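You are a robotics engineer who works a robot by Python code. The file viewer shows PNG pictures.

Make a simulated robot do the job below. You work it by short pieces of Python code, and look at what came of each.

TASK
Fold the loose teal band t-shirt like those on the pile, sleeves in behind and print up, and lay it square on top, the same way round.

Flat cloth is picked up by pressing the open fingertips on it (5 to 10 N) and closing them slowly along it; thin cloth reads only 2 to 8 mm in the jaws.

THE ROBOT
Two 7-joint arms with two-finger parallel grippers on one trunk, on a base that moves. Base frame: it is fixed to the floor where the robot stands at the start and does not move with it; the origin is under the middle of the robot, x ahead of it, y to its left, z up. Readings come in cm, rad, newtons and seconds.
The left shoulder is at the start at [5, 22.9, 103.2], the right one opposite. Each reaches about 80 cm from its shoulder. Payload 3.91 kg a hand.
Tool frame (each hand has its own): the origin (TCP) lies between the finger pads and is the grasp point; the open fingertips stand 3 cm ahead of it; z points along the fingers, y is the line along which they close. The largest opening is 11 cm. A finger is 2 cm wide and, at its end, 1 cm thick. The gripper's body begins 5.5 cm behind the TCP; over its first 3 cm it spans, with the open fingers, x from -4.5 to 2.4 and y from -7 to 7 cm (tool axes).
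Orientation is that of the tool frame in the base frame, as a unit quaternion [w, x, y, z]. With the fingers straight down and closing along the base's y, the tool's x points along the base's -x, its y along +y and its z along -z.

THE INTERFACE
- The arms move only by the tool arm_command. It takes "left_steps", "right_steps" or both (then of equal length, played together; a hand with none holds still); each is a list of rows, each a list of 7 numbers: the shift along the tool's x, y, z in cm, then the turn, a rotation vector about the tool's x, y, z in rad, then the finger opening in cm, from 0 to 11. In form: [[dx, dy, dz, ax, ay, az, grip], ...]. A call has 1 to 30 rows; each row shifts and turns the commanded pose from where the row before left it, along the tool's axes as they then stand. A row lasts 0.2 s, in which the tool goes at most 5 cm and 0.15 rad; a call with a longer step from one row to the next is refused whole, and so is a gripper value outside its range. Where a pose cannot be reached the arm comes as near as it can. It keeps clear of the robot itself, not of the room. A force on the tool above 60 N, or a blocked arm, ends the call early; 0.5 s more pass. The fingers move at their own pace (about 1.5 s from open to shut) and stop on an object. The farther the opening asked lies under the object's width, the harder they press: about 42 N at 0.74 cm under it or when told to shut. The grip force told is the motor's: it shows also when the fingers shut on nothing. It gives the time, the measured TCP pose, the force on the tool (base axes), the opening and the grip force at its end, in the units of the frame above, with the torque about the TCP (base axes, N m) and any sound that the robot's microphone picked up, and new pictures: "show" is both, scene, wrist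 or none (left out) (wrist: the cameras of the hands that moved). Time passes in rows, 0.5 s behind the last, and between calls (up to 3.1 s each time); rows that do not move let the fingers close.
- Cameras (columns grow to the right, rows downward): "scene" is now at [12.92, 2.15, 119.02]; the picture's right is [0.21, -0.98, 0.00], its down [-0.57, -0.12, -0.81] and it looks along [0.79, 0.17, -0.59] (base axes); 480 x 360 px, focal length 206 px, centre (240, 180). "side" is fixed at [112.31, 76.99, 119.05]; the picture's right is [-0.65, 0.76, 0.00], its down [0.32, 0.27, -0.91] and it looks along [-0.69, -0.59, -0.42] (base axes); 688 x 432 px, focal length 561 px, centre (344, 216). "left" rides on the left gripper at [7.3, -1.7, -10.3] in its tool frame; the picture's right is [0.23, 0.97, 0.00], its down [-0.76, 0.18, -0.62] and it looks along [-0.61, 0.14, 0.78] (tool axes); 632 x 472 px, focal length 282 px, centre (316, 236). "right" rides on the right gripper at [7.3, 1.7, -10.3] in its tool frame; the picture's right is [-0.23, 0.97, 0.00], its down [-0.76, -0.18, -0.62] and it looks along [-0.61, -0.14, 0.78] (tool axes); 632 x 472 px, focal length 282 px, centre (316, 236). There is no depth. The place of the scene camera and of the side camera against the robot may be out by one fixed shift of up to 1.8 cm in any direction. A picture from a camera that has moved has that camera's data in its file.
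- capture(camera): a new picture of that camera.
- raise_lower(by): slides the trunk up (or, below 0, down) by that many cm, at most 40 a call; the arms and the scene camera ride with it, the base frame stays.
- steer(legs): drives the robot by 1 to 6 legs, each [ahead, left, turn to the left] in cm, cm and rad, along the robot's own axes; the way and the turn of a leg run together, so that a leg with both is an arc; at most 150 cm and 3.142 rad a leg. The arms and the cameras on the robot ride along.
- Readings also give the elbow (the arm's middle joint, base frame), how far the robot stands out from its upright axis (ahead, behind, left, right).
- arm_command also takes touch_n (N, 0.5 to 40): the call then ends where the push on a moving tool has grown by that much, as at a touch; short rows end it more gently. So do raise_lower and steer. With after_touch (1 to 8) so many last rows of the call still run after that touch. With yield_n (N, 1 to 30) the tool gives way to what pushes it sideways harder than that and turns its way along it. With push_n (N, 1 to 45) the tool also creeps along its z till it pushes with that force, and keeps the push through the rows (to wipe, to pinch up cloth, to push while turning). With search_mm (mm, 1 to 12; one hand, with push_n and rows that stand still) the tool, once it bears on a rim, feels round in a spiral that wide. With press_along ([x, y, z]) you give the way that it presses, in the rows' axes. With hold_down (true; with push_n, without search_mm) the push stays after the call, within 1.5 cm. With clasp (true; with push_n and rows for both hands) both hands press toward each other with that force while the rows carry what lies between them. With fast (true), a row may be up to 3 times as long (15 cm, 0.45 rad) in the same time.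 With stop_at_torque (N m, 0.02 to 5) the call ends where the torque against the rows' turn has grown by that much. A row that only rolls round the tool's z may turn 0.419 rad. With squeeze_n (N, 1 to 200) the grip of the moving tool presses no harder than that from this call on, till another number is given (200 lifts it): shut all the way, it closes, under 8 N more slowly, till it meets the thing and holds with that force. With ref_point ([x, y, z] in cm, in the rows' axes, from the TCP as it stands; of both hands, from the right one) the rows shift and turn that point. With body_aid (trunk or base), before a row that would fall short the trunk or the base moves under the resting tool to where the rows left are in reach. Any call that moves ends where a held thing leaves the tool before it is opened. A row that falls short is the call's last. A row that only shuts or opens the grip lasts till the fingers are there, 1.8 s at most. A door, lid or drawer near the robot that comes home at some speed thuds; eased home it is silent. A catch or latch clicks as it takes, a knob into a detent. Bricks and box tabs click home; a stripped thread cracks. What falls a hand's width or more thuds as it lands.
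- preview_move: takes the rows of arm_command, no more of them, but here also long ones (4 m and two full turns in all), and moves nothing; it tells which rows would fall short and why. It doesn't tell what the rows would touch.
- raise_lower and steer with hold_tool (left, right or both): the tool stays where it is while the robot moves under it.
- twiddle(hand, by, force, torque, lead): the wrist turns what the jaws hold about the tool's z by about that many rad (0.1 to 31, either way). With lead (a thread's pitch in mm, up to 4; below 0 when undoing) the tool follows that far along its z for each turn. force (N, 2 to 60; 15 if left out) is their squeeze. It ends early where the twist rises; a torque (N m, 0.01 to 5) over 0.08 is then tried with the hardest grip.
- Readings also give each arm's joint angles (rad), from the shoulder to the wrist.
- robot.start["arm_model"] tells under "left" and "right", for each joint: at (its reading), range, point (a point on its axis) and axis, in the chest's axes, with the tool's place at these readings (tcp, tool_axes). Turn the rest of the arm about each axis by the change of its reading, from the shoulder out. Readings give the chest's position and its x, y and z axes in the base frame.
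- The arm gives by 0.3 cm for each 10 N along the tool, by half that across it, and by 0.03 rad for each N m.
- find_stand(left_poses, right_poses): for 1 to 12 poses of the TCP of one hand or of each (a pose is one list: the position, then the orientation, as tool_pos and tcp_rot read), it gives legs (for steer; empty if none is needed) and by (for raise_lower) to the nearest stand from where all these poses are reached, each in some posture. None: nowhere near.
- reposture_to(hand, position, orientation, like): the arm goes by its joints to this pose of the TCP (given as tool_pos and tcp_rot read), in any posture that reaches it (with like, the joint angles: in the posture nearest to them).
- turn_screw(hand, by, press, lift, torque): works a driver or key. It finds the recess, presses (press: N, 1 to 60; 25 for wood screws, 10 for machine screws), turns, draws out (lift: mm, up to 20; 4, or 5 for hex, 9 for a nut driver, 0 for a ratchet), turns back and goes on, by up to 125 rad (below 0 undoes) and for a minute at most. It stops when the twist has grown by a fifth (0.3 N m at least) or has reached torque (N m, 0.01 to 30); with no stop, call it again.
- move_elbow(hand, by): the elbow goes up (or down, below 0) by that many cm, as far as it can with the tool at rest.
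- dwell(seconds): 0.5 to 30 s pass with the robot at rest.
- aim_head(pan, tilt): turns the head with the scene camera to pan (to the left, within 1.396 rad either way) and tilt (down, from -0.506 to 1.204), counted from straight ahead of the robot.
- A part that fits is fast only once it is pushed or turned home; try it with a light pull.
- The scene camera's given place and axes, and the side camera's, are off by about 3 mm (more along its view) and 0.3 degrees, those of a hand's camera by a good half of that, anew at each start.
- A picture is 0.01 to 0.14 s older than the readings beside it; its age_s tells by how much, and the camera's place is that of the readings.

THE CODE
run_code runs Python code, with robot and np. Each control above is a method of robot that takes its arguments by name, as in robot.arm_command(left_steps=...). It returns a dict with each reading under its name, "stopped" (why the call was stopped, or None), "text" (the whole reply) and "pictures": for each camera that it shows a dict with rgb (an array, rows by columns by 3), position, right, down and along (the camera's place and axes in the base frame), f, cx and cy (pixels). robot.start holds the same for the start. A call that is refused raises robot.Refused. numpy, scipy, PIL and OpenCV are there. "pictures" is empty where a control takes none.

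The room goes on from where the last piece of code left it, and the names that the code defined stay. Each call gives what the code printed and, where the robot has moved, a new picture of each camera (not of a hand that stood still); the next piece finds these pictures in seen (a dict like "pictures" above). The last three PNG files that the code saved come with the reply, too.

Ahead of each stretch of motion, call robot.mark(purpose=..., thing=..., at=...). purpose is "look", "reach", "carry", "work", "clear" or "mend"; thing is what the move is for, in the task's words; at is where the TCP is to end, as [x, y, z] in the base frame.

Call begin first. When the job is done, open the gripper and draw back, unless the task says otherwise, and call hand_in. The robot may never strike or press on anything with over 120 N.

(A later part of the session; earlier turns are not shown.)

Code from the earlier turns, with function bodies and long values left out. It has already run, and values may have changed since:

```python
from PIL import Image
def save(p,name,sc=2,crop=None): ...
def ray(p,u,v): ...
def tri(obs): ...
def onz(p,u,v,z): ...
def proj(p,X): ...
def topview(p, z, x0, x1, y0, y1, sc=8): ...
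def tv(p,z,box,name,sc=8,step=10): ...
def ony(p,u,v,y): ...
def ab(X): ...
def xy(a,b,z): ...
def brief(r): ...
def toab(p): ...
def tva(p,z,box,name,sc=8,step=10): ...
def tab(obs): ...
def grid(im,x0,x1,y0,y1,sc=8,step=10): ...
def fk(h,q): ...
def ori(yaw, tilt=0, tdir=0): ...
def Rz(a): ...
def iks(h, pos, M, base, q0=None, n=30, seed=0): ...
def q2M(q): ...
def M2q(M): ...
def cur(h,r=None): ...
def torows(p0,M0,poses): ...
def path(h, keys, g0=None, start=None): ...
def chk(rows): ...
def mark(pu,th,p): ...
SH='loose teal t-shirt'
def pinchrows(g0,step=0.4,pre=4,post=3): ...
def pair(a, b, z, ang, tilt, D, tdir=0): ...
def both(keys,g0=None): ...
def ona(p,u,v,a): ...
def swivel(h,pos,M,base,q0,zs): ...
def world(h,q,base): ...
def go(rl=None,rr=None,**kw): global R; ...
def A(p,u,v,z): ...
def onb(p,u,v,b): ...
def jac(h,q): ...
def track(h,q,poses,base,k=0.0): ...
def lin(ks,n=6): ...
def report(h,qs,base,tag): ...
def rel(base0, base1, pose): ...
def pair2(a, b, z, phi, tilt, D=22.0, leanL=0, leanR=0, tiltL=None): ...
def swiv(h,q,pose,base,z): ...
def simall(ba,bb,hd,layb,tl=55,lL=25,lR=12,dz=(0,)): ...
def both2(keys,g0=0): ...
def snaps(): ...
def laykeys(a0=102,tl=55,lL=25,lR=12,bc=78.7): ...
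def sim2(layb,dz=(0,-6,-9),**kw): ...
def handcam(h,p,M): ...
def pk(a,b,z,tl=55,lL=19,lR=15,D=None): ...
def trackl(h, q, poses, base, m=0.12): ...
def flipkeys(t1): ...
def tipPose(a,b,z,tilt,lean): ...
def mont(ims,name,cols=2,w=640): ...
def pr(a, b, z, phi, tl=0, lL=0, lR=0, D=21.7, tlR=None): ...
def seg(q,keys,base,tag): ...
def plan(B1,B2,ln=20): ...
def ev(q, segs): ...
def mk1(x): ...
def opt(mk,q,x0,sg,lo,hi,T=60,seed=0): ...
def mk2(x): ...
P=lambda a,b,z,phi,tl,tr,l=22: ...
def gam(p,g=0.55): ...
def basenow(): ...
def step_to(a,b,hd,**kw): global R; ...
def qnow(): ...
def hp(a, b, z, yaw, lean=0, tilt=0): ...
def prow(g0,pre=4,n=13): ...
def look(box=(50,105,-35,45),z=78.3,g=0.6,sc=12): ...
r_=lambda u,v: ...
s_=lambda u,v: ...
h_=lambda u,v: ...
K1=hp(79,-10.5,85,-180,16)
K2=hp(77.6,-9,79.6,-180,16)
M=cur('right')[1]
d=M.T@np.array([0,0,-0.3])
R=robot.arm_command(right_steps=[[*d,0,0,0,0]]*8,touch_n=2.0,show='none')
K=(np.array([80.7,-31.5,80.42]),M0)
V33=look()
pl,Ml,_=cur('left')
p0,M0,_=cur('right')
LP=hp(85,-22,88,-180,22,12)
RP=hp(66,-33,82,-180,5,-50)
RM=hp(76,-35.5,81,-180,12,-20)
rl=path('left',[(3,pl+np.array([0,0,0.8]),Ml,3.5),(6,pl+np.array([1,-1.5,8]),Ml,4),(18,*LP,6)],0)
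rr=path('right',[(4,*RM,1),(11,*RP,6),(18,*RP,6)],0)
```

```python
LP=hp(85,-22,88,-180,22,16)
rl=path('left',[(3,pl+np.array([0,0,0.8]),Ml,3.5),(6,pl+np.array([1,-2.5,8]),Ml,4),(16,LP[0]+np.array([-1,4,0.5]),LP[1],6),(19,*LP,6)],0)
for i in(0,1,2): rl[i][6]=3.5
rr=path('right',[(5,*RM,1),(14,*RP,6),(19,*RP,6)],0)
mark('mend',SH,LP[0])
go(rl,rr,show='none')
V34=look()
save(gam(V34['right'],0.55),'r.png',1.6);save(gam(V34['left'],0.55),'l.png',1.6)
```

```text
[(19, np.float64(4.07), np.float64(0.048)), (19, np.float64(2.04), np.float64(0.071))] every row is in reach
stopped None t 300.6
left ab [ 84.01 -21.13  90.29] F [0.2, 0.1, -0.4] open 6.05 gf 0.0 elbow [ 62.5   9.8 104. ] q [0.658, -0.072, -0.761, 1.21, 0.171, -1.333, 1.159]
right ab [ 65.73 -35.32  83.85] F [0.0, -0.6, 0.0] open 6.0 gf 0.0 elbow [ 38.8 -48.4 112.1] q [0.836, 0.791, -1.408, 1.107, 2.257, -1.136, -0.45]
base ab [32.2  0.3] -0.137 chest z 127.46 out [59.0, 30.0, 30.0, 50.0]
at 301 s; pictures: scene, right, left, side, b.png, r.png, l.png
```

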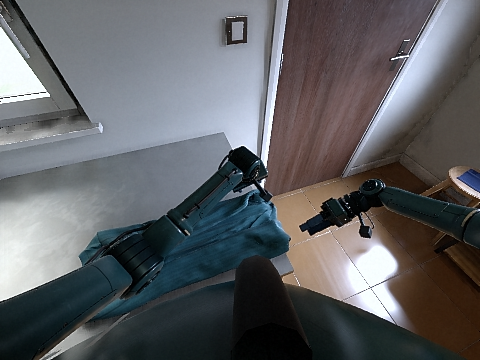

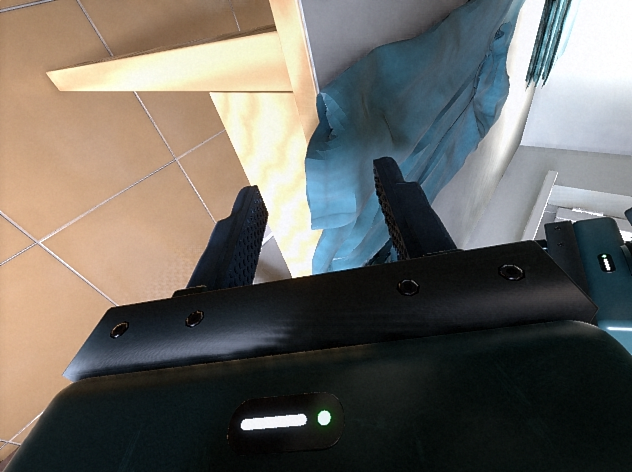

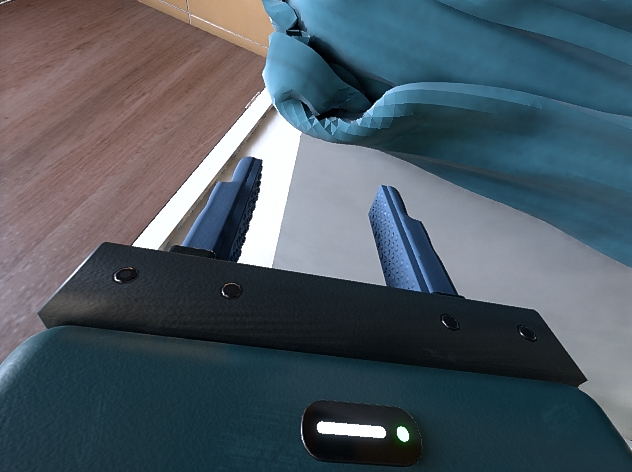

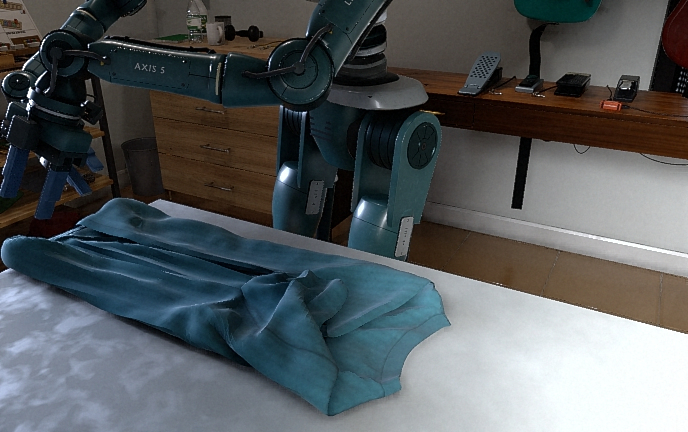

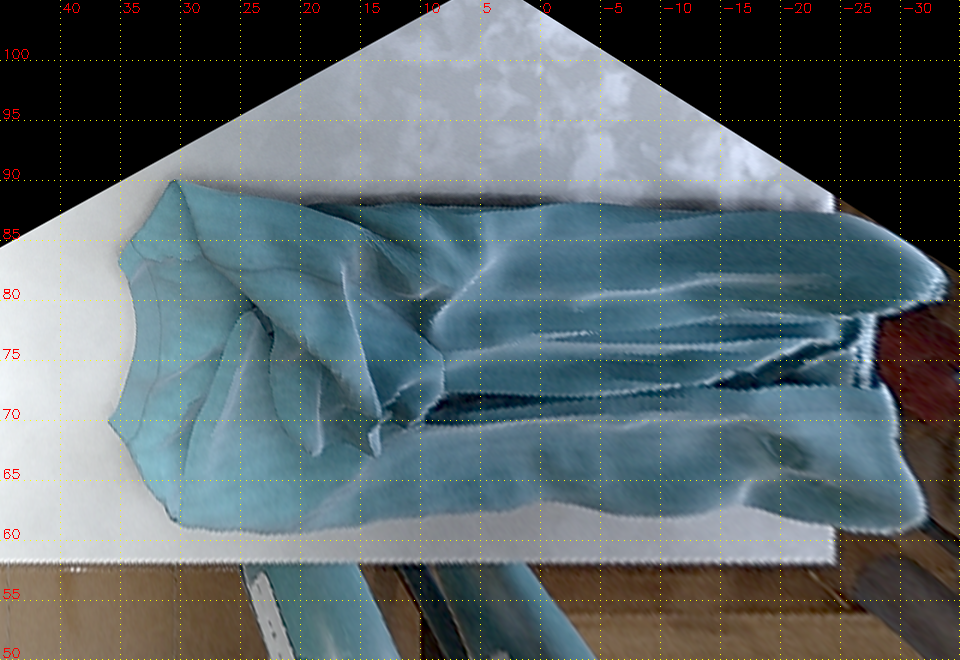

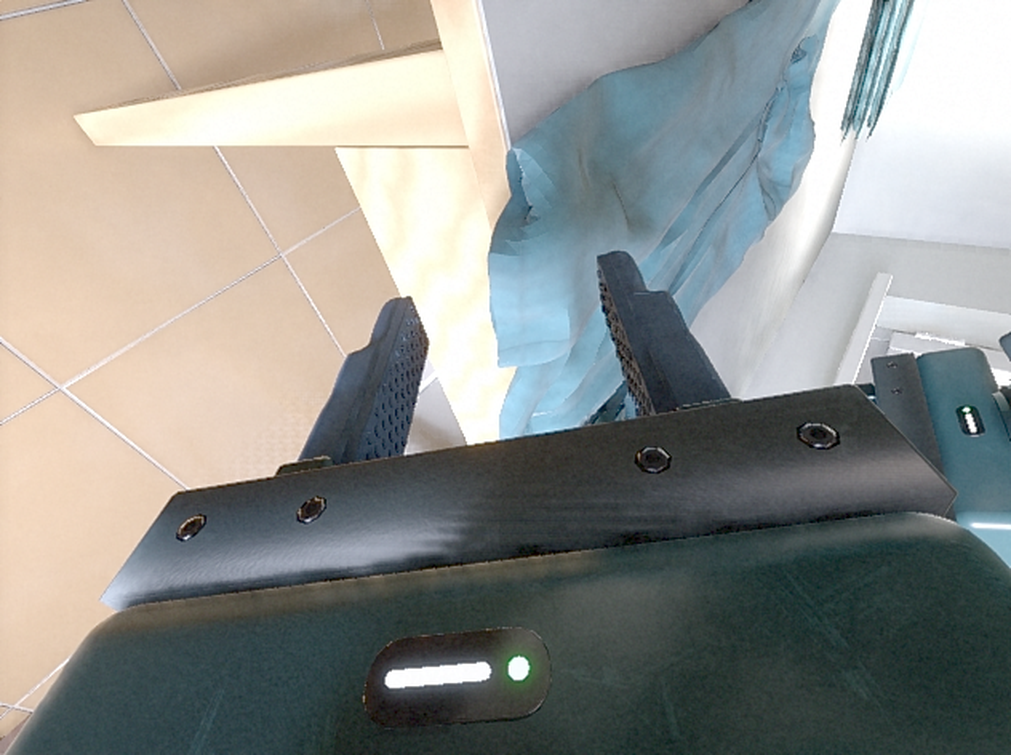

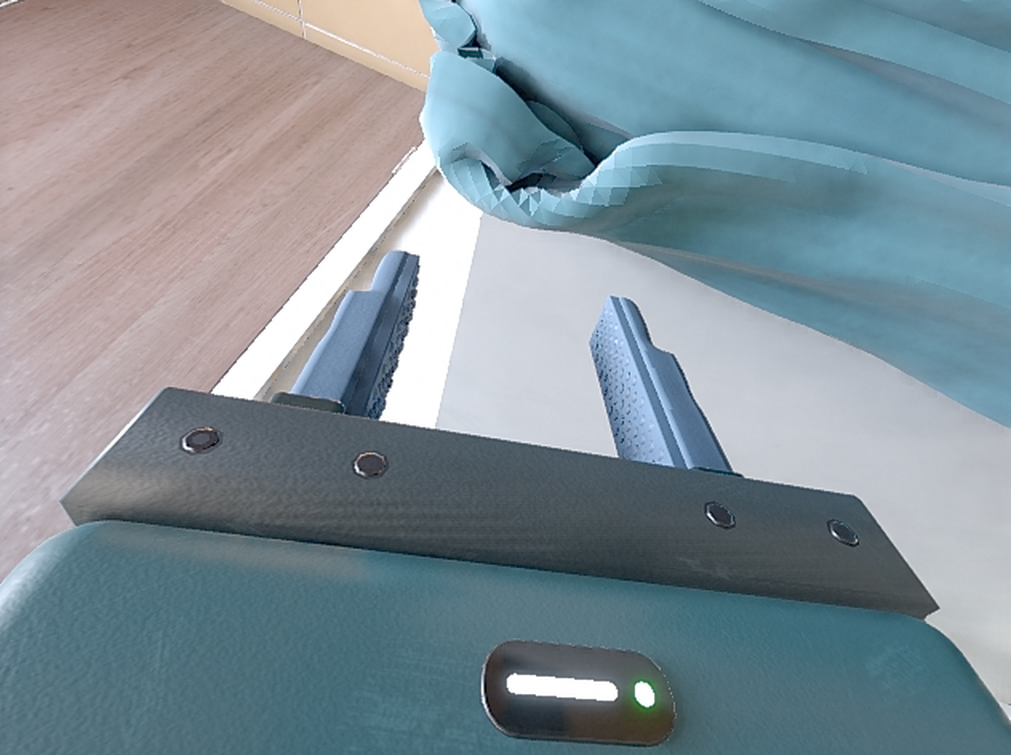

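```python
im=[]
for c in('left','scene'):
    q_=dict(V34[c]);q_['rgb']=gam(q_,0.6);tva(q_,80.5,(58,94,-34,-12),'a.png',22,2);im.append(Image.open('a.png').copy())
O=Image.new('RGB',(im[0].width*2,im[0].height));O.paste(im[0],(0,0));O.paste(im[1],(im[0].width,0));O.save('a.png')
Rr=V34['right']
for n,uv in dict(corner=(510,150),flapA=(490,255),flapEnd=(497,365),under=(515,368),under2=(500,430),tableEdge=(495,75)).items():
    print(n,[ona(Rr,uv[0]/1.6,uv[1]/1.6,a).tolist() for a in(63,66,69,73,78)])
print('rim',tab([(V34['left'],520/1.6,205/1.6),(V34['side'],8,242)]))
save(gam(Rr,0.8),'r.png',5,(280,70,400,280))
```

```text
corner [[63.0, -28.3, 79.3], [66.0, -20.8, 72.6], [69.0, -13.4, 65.9], [73.0, -3.5, 57.0], [78.0, 9.0, 45.8]]
flapA [[63.0, -34.7, 83.6], [66.0, -30.7, 79.3], [69.0, -26.8, 75.0], [73.0, -21.6, 69.3], [78.0, -15.0, 62.1]]
flapEnd [[63.0, -37.8, 86.4], [66.0, -35.6, 83.6], [69.0, -33.4, 80.9], [73.0, -30.5, 77.2], [78.0, -26.8, 72.7]]
under [[63.0, -37.7, 86.7], [66.0, -35.5, 84.2], [69.0, -33.2, 81.7], [73.0, -30.3, 78.3], [78.0, -26.5, 74.1]]
under2 [[63.0, -39.0, 87.4], [66.0, -37.4, 85.2], [69.0, -35.9, 83.1], [73.0, -33.8, 80.2], [78.0, -31.3, 76.5]]
tableEdge [[63.0, -17.4, 69.6], [66.0, -3.9, 57.5], [69.0, 9.6, 45.4], [73.0, 27.5, 29.3], [78.0, 50.0, 9.2]]
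rim (array([ 86.41, -23.66,  82.06]), array([0.64, 0.64]))
at 301 s; pictures: a.png, r.png
```

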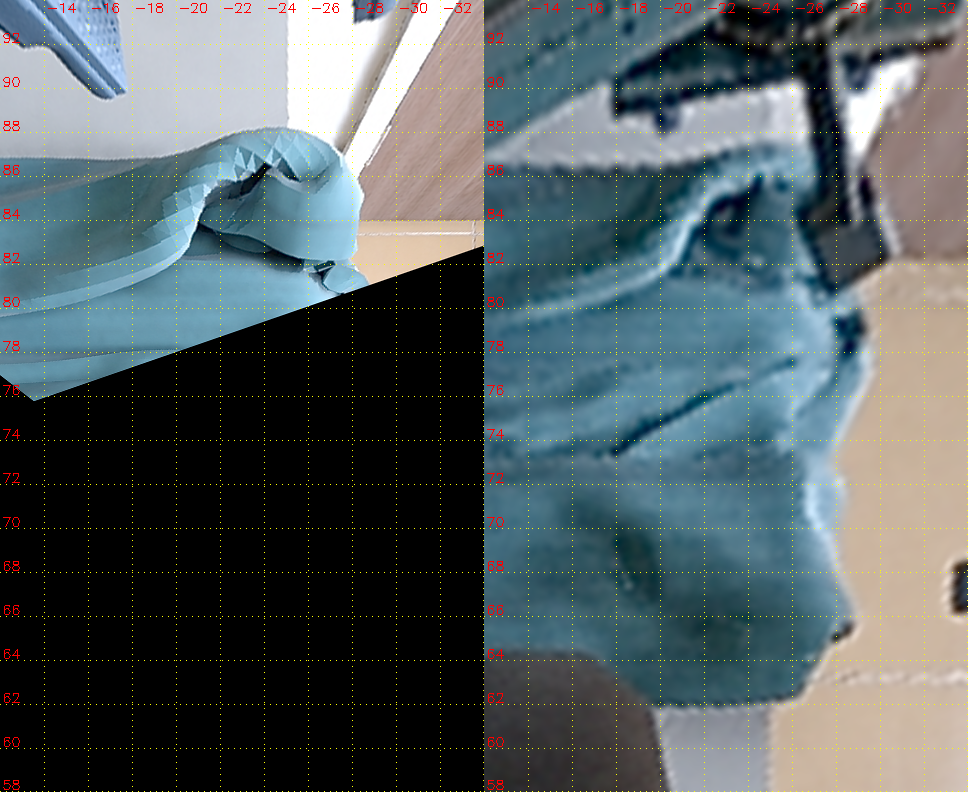

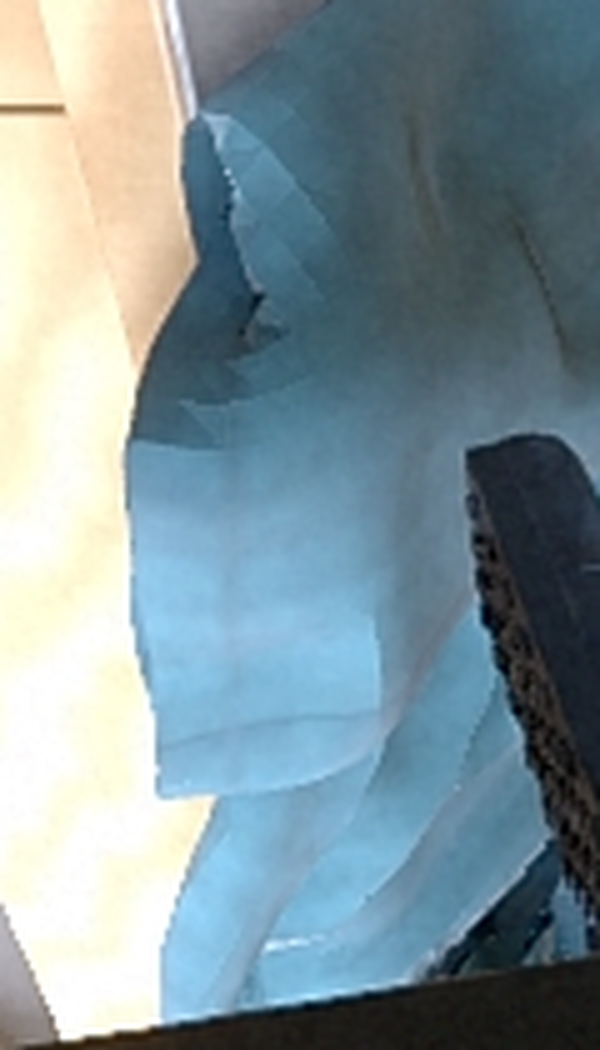

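```python
LG=hp(85.0,-25.8,79.7,-180,22,17);RG=hp(66.0,-25.9,78.2,-180,5,-55)
RG0=(RG[0]-5*RG[1][:,2],RG[1]);LG0=(LG[0]+np.array([-0.3,0.5,4]),LG[1])
seg(qnow(),[(LG0,RG0),(LG,RG)],basenow(),'x')
rl=path('left',[(3,*LG0,6.3),(6,*LG,6.3)]);rr=path('right',[(3,*RG0,7.5),(6,*RG,7.5)])
mark('mend',SH,LG[0])
go(rl,rr,show='none')
La,Ra=[robot.capture(camera=c)['pictures'][c] for c in('left','right')]
save(gam(La,0.55),'l.png',1.4);save(gam(Ra,0.8),'r.png',1.4)
```

```text
x left margin 0.17 (j2) |q6|min 0.97 maxstep 0.04 elbow b max 10 zmin 104 end q [ 0.72 -0.24 -0.79  0.71  0.13 -0.97  1.18] elb [ 61.   5. 106.]
   x right margin 0.55 (j5) |q6|min 1.06 maxstep 0.01 elbow b max -45 zmin 109 end q [ 0.75  0.65 -1.41  1.05  2.29 -1.06 -0.49] elb [ 40. -45. 109.]
[(6, np.float64(2.01), np.float64(0.007)), (6, np.float64(1.92), np.float64(0.028))] every row is in reach
stopped None t 302.3
left ab [ 83.87 -25.01  82.61] F [-1.8, -0.5, 4.8] open 6.33 gf 0.1 elbow [ 61.3   5.1 105.6] q [0.707, -0.227, -0.78, 0.754, 0.12, -0.995, 1.176]
right ab [ 65.66 -28.25  79.89] F [0.1, -0.8, 0.5] open 7.5 gf 0.0 elbow [ 40.1 -45.5 108.8] q [0.75, 0.658, -1.419, 1.065, 2.293, -1.052, -0.485]
base ab [32.2  0.3] -0.137 chest z 127.39 out [60.0, 30.0, 30.0, 46.0]
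at 303 s; pictures: scene, right, left, side, l.png, r.png
```

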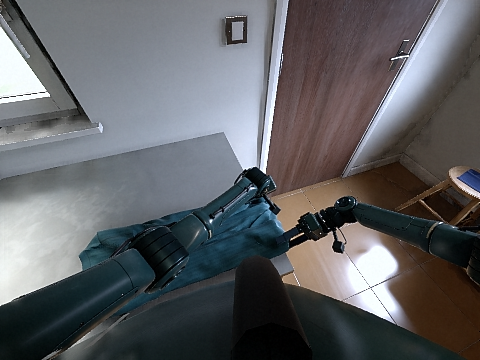

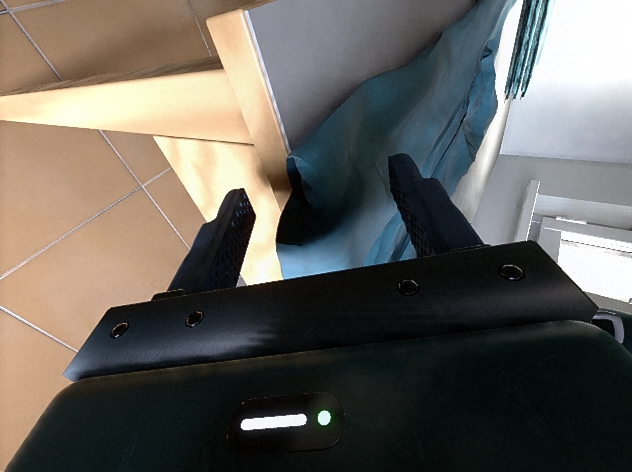

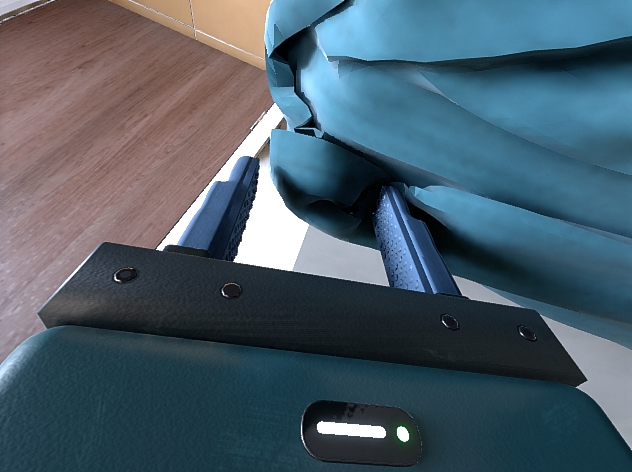

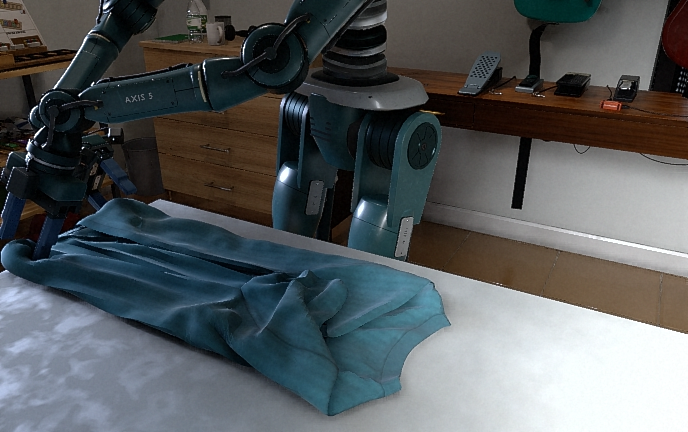

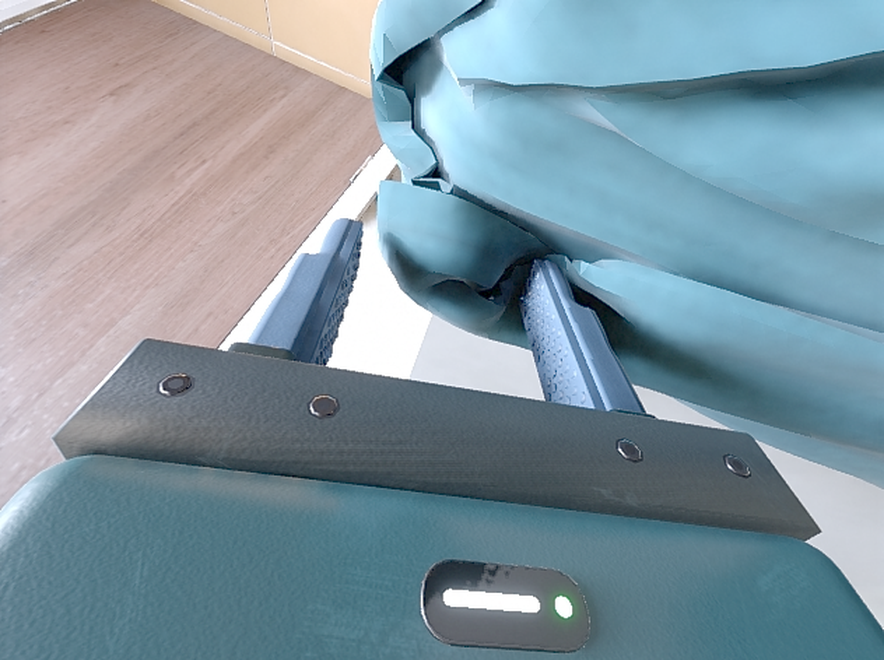

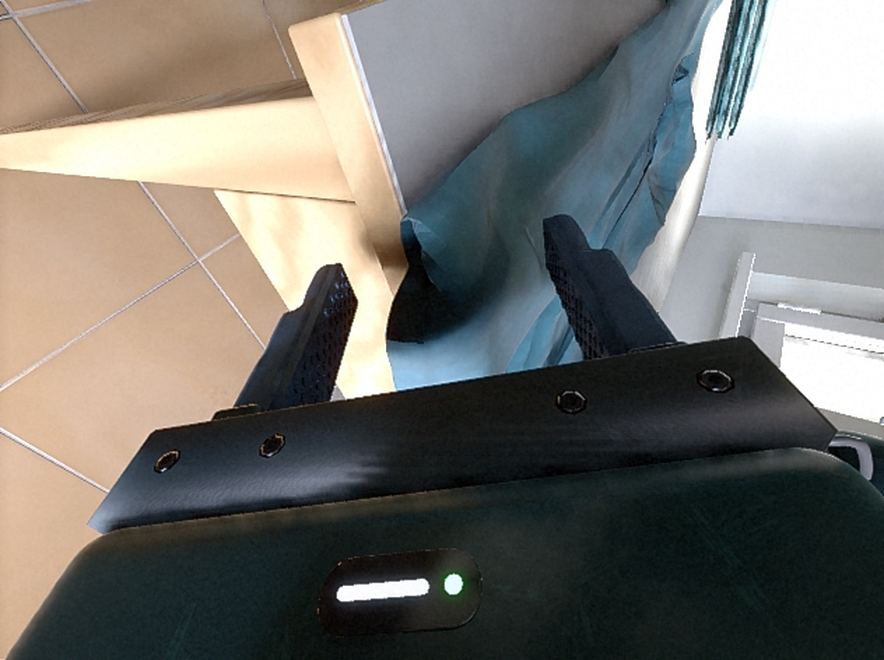

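```python
dl=cur('left')[1].T@np.array([0,0,-0.09]);dr=cur('right')[1].T@np.array([0,0.03,0])
rl=[[*dl,0,0,0,float(g)] for g in np.linspace(6.3,1.2,8)[1:]]+[[0,0,0,0,0,0,0]]*3
rr=[[*dr,0,0,0,float(g)] for g in np.linspace(7.5,1.2,8)[1:]]+[[0,0,0,0,0,0,0]]*3
go(rl,rr,show='none')
La,Ra=[robot.capture(camera=c)['pictures'][c] for c in('left','right')]
save(gam(La,0.55),'l.png',1.4);save(gam(Ra,0.8),'r.png',1.4)
```

```text
[(10, np.float64(0.09), np.float64(0.0)), (10, np.float64(0.03), np.float64(0.0))] every row is in reach
stopped None t 311.2
left ab [ 83.9  -25.02  81.89] F [-0.7, 0.1, 3.0] open 0.42 gf 42.2 elbow [ 61.2   5.1 105.6] q [0.703, -0.232, -0.78, 0.724, 0.112, -0.96, 1.18]
right ab [ 65.73 -28.12  79.97] F [0.1, -0.5, 0.5] open 0.47 gf 7.5 elbow [ 40.1 -45.6 108.8] q [0.749, 0.663, -1.419, 1.079, 2.288, -1.042, -0.478]
base ab [32.2  0.3] -0.137 chest z 127.38 out [59.0, 30.0, 30.0, 46.0]
at 313 s; pictures: scene, right, left, side, l.png, r.png
```

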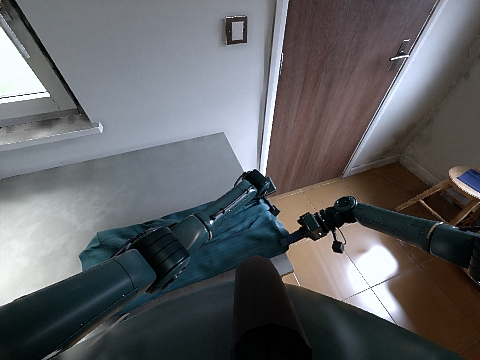

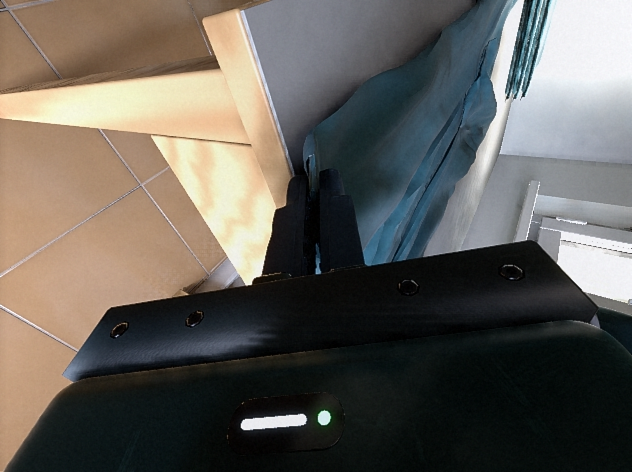

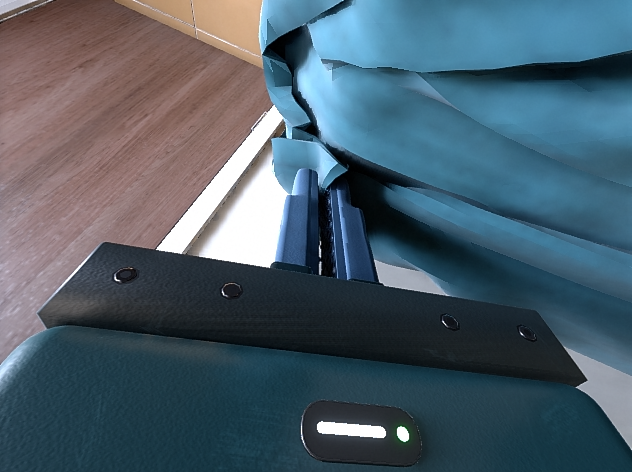

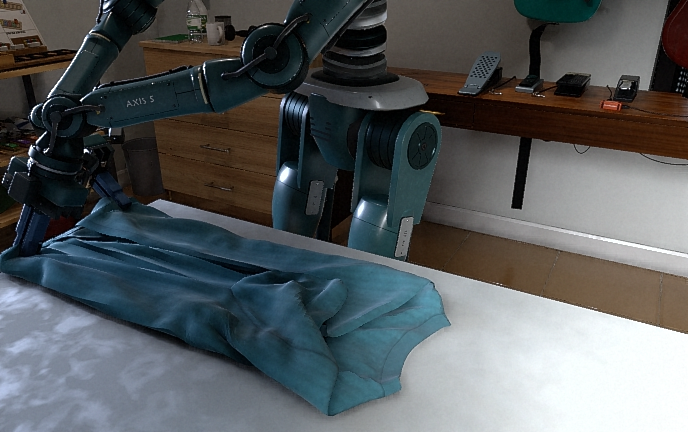

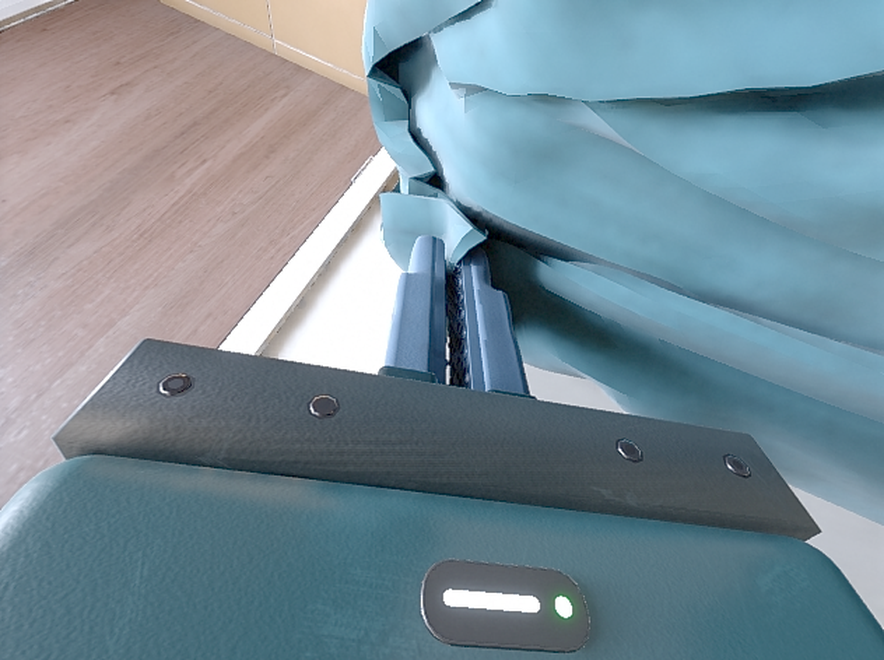

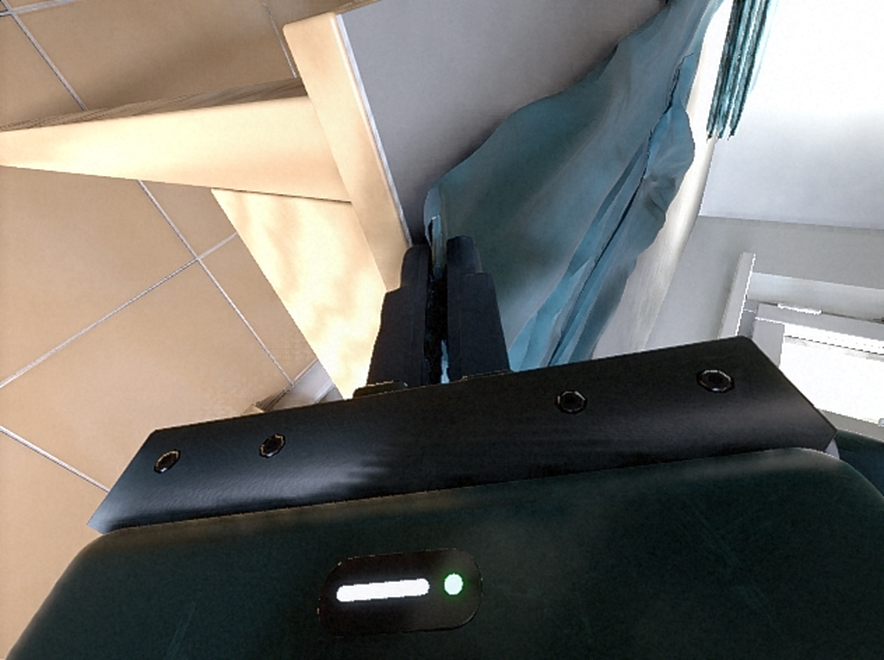

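```python
def pt(a,b,z,phi,D,lL,lR,tL,tR):
    # like pr, but for the fingertips
    Lp,Rp=pr(a,b,z,phi,tL,lL,lR,D,tR)
    return tuple((np.array(p_)-3*M_[:,2],M_) for p_,M_ in(Lp,Rp))
Bn=basenow()
k1=pt(75.5,-24,85,-180,19.5,22,6,14,-48);k2=pt(74,-15,97,-186,20.3,20,12,10,-18)
q=seg(qnow(),[k1,k2],Bn,'x')
B3=(33,15,-0.1,127.5)
print([np.round(world(h,qq,B3)[0],1) for h,qq in zip(('left','right'),q)])
q=seg(q,[pt(76.1,20,90,-180,20.8,16,8,15,10),pt(76.1,26.3,80.5,-180,20.8,14,6,12,12)],B3,'y')
rl,rr=both2([(3,k1,0),(9,k2,0)],0)
mark('mend',SH,(86,26,83))
go(rl,rr,show='none')
```

```text
x left margin 0.18 (j2) |q6|min 1.00 maxstep 0.10 elbow b max 13 zmin 104 end q [ 0.71  0.04 -0.69  1.55  0.3  -1.73  1.  ] elb [ 65.  13. 105.]
   x right margin 0.31 (j4) |q6|min 0.71 maxstep 0.24 elbow b max -46 zmin 109 end q [ 1.39  0.64 -1.75  2.2   1.13 -1.08  1.43] elb [ 47. -48. 122.]
[array([86.2, 12.1, 99.9]), array([66.7,  7.9, 99.9])]
   y left margin 0.30 (j6) |q6|min 1.31 maxstep 0.04 elbow b max 46 zmin 101 end q [ 0.43  0.35 -0.55  1.41  0.56 -1.31  0.57] elb [ 55.  46. 101.]
   y right margin 0.06 (j2) |q6|min 1.15 maxstep 0.23 elbow b max 2 zmin 107 end q [ 0.75 -0.34 -1.57  1.08  0.61 -1.65  1.36] elb [ 56.   2. 107.]
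[(9, np.float64(2.7), np.float64(0.023)), (9, np.float64(3.36), np.float64(0.092))] every row is in reach
stopped None t 316.5
left ab [ 83.18 -15.52  99.67] F [0.1, -0.2, -0.7] open 0.4 gf 42.3 elbow [ 65.2  12.9 105. ] q [0.714, 0.049, -0.702, 1.552, 0.316, -1.728, 1.016]
right ab [ 63.26 -14.91  99.87] F [0.9, -0.2, -0.2] open 0.47 gf 7.0 elbow [ 47.5 -47.9 122.3] q [1.386, 0.648, -1.751, 2.206, 1.122, -1.075, 1.435]
base ab [32.2  0.3] -0.137 chest z 127.44 out [55.0, 30.0, 30.0, 46.0]
at 317 s; pictures: scene, right, left, side
```

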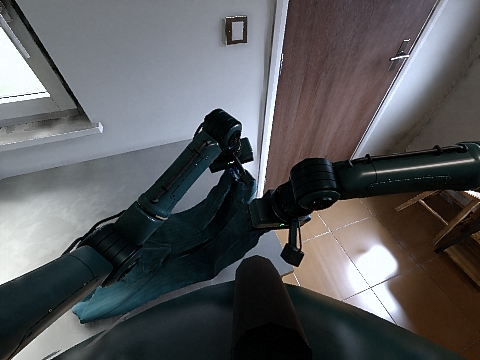

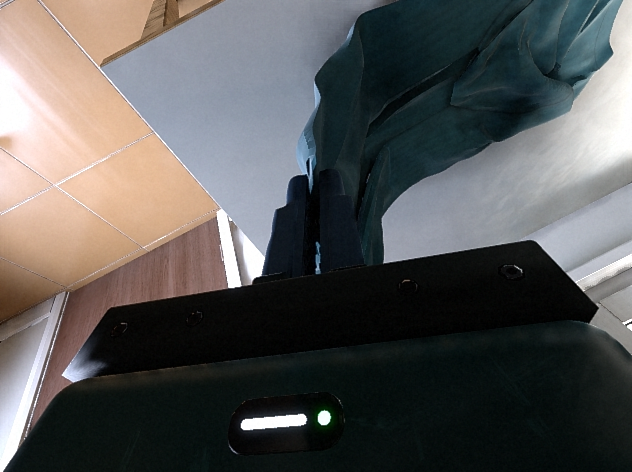

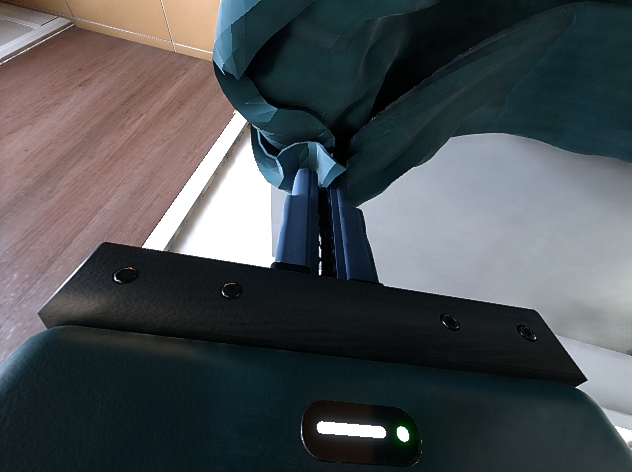

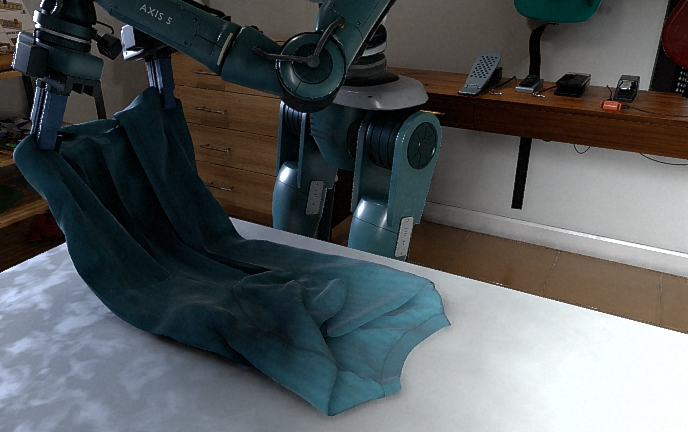

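```python
B3=(33,19.5,-0.08,127.5)
q=qnow()
print([np.round(world(h,qq,B3)[0],1) for h,qq in zip(('left','right'),q)])
q=seg(q,[pt(76.1,21,90,-180,20.8,16,8,15,4),pt(76.1,26.3,80.5,-180,20.8,14,6,12,8)],B3,'y')
mark('mend',SH,(86,26,83))
step_to(*B3[:3])
```

```text
[array([86. , 17.8, 99.8]), array([66.7, 13. , 99.9])]
   y left margin 0.31 (j6) |q6|min 1.30 maxstep 0.04 elbow b max 47 zmin 102 end q [ 0.5   0.26 -0.64  1.35  0.51 -1.3   0.64] elb [ 56.  47. 102.]
   y right margin 0.22 (j2) |q6|min 1.13 maxstep 0.07 elbow b max 1 zmin 114 end q [ 1.11 -0.18 -1.97  1.37  1.07 -1.36  1.66] elb [ 63.   1. 114.]
stopped None t 318.9
left ab [86.43 17.57 99.65] F [-0.1, -0.1, -0.5] open 0.4 gf 42.2 elbow [ 61.7  40.3 105. ] q [0.712, 0.051, -0.702, 1.553, 0.318, -1.726, 1.012]
right ab [67.05 12.97 99.86] F [0.7, 0.2, -0.1] open 0.47 gf 7.9 elbow [ 60.2 -23.  122.3] q [1.386, 0.646, -1.751, 2.204, 1.124, -1.075, 1.435]
base ab [33.4 19.5] 0.123 chest z 127.45 out [55.0, 30.0, 30.0, 46.0]
at 319 s; pictures: scene, right, left, side
```

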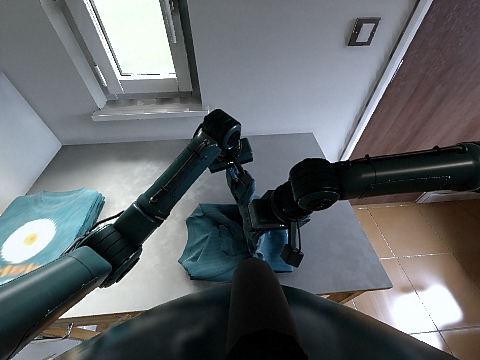

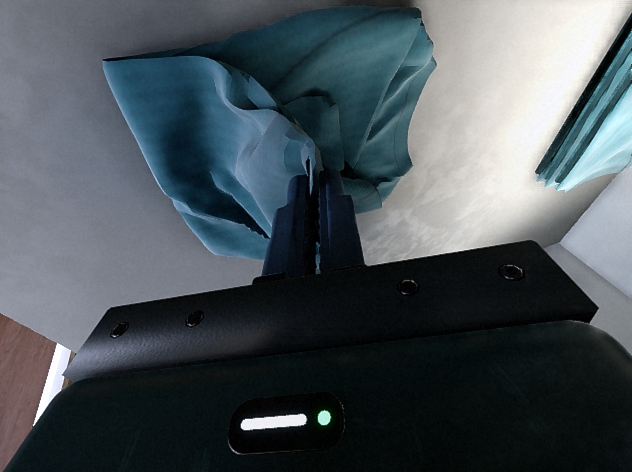

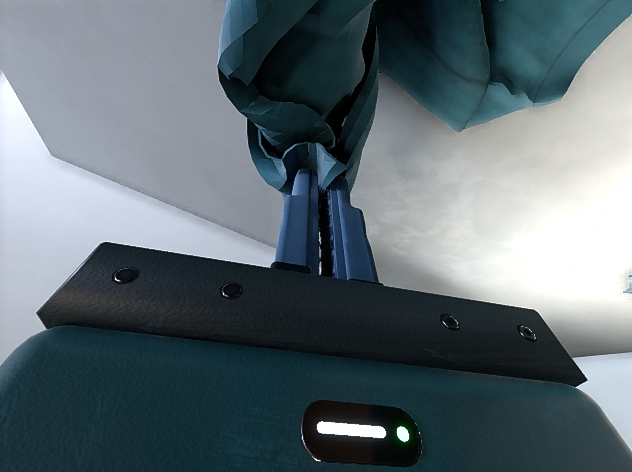

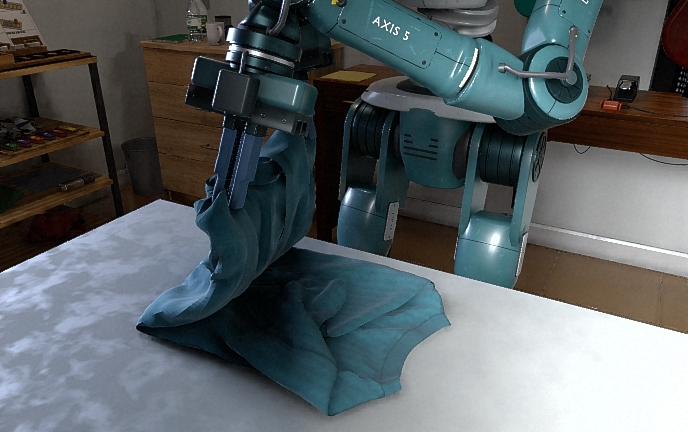

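```python
ks=[(4,pt(76.2,22.5,92,-180,20.8,16,8,14,2),0),(7,pt(76.1,25.8,85.5,-180,20.8,14,6,13,8),0),(9,pt(76.1,26.6,81.2,-180,20.8,14,6,12,8),0)]
rl,rr=both2(ks,0)
mark('mend',SH,ks[-1][1][0][0])
go(rl,rr,show='none')
V35=look((55,100,-10,45),79,0.6,16)
save(gam(V35['side'],0.6),'s.png',2.6,(100,180,480,432))
```

```text
[(9, np.float64(2.57), np.float64(0.048)), (9, np.float64(3.13), np.float64(0.098))] every row is in reach
stopped None t 322.3
left ab [85.81 27.21 84.13] F [-0.2, -0.2, 0.7] open 0.4 gf 41.5 elbow [ 56.2  47.6 101.3] q [0.473, 0.267, -0.616, 1.401, 0.494, -1.339, 0.646]
right ab [65.31 27.05 84.19] F [0.8, -0.5, -0.1] open 0.47 gf 7.2 elbow [ 64.    1.7 114.1] q [1.136, -0.195, -1.972, 1.389, 1.089, -1.36, 1.676]
base ab [33.4 19.4] 0.123 chest z 127.44 out [54.0, 30.0, 37.0, 30.0]
at 323 s; pictures: scene, right, left, side, a.png, b.png, s.png
```

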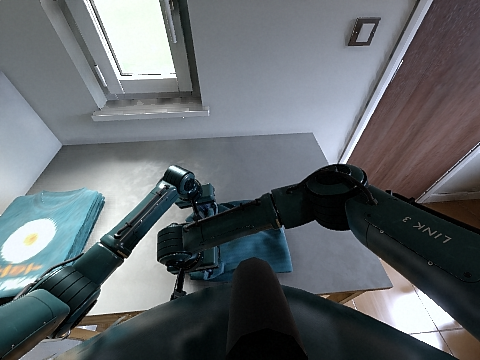

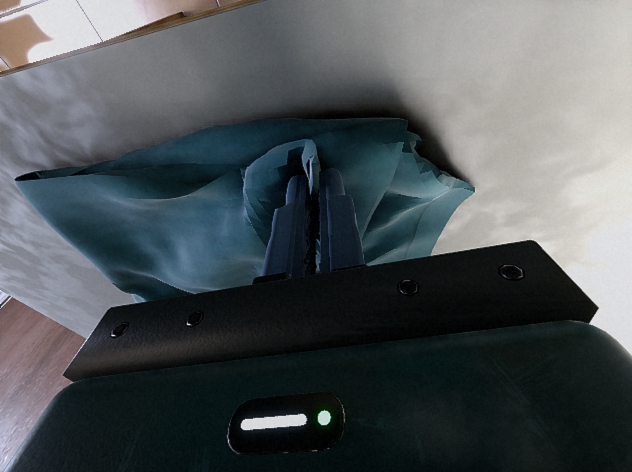

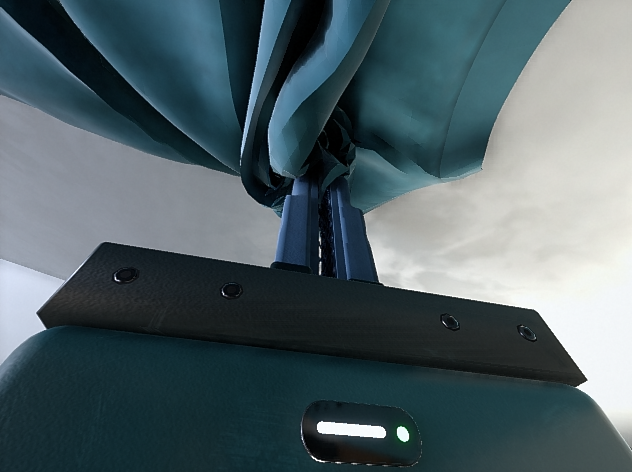

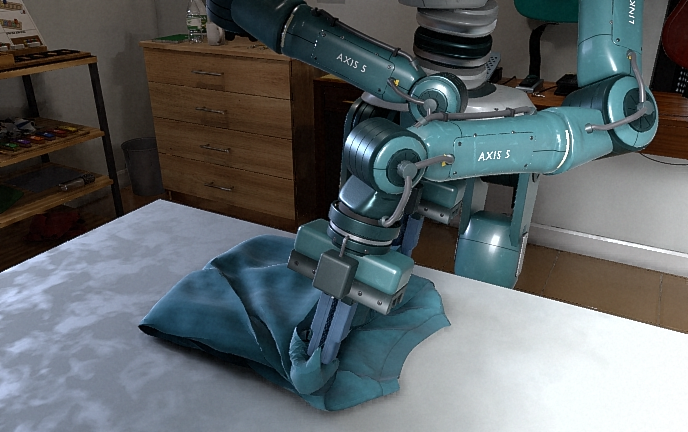

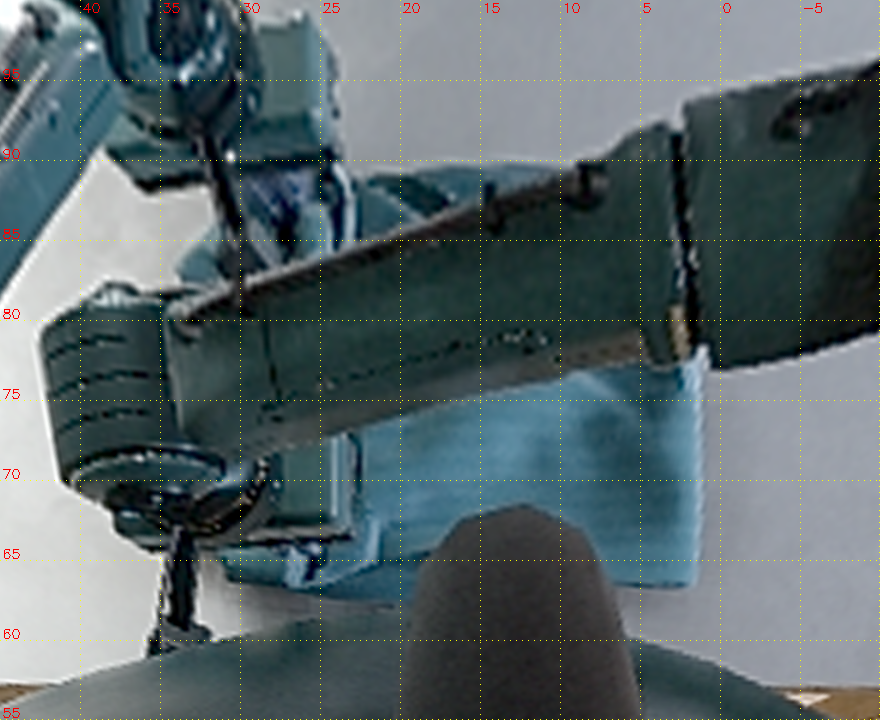

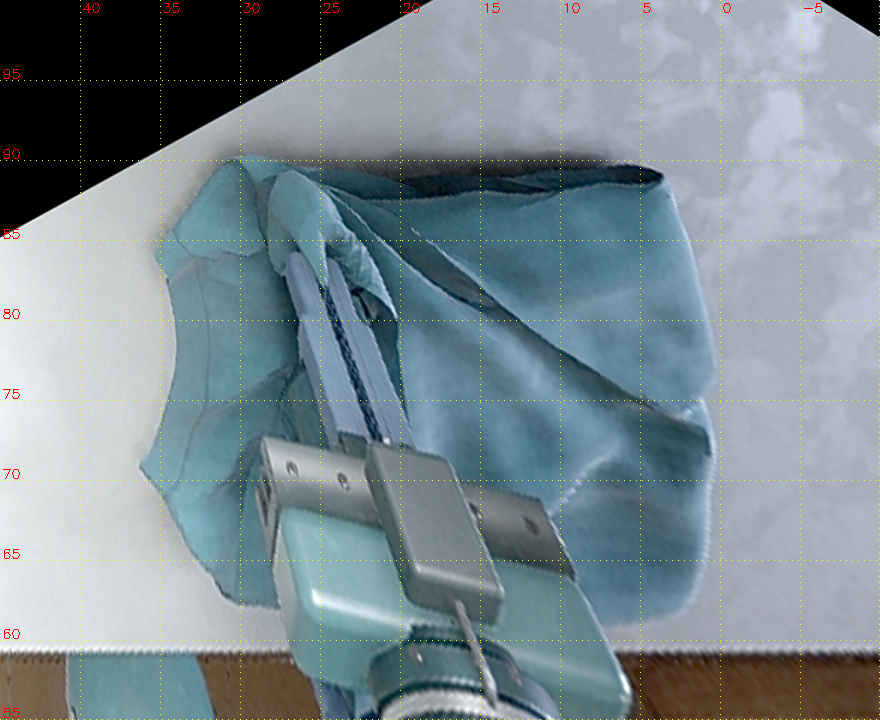

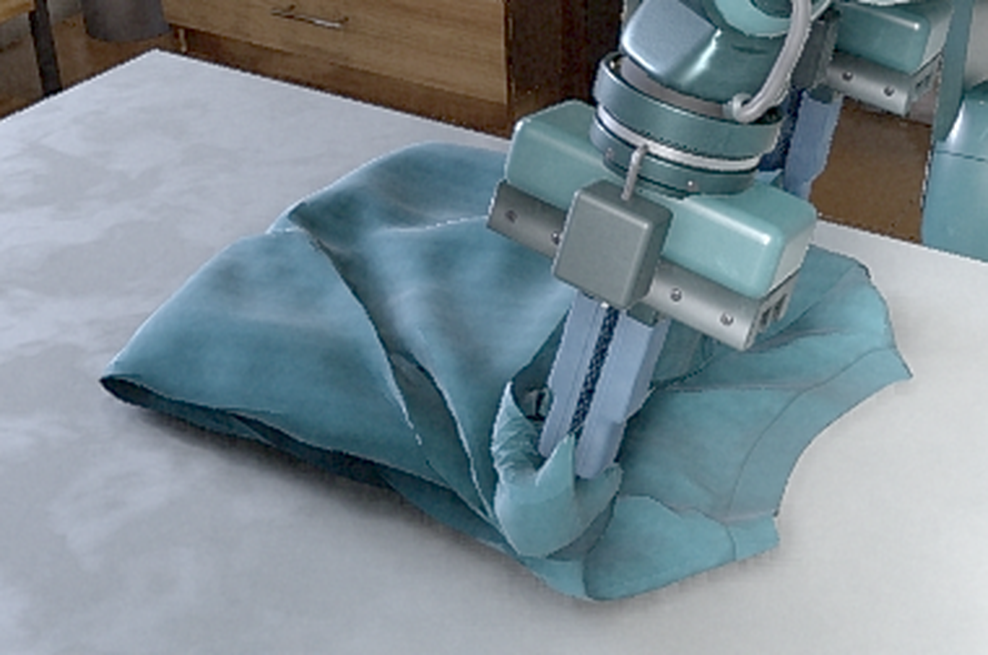

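```python
ks=[(3,pt(76.1,27.8,81.5,-180,20.8,14,6,12,8),2.6),(6,pt(76.1,28.6,87.5,-180,20.8,13,7,4,2),3.5),(9,pt(76.2,28.6,88.5,-180,21,12,8,-3,-3),7.5)]
rl,rr=both2(ks,0)
for r_ in(rl,rr):
    for i in(0,1,2): r_[i][6]=2.6
mark('mend',SH,ks[-1][1][0][0])
go(rl,rr,show='none')
V36=look((55,100,-10,45),79,0.6,16)
save(gam(V36['side'],0.6),'s.png',2.6,(100,180,480,432))
save(gam(V36['right'],0.6),'r.png',1.6);save(gam(V36['left'],0.6),'l.png',1.6)
```

```text
[(9, np.float64(2.77), np.float64(0.047)), (9, np.float64(2.74), np.float64(0.035))] every row is in reach
stopped None t 324.8
left ab [86.1  28.5  91.39] F [0.3, -0.2, 0.0] open 7.5 gf 0.2 elbow [ 59.9  47.  103.9] q [0.628, 0.26, -0.696, 1.492, 0.407, -1.705, 0.71]
right ab [65.35 28.38 91.52] F [0.6, -0.2, -0.2] open 7.55 gf 0.1 elbow [ 65.6  -1.7 117.1] q [1.243, -0.086, -1.845, 1.653, 1.07, -1.339, 1.772]
base ab [33.4 19.4] 0.123 chest z 127.51 out [55.0, 30.0, 37.0, 30.0]
at 325 s; pictures: scene, right, left, side, s.png, r.png, l.png
```

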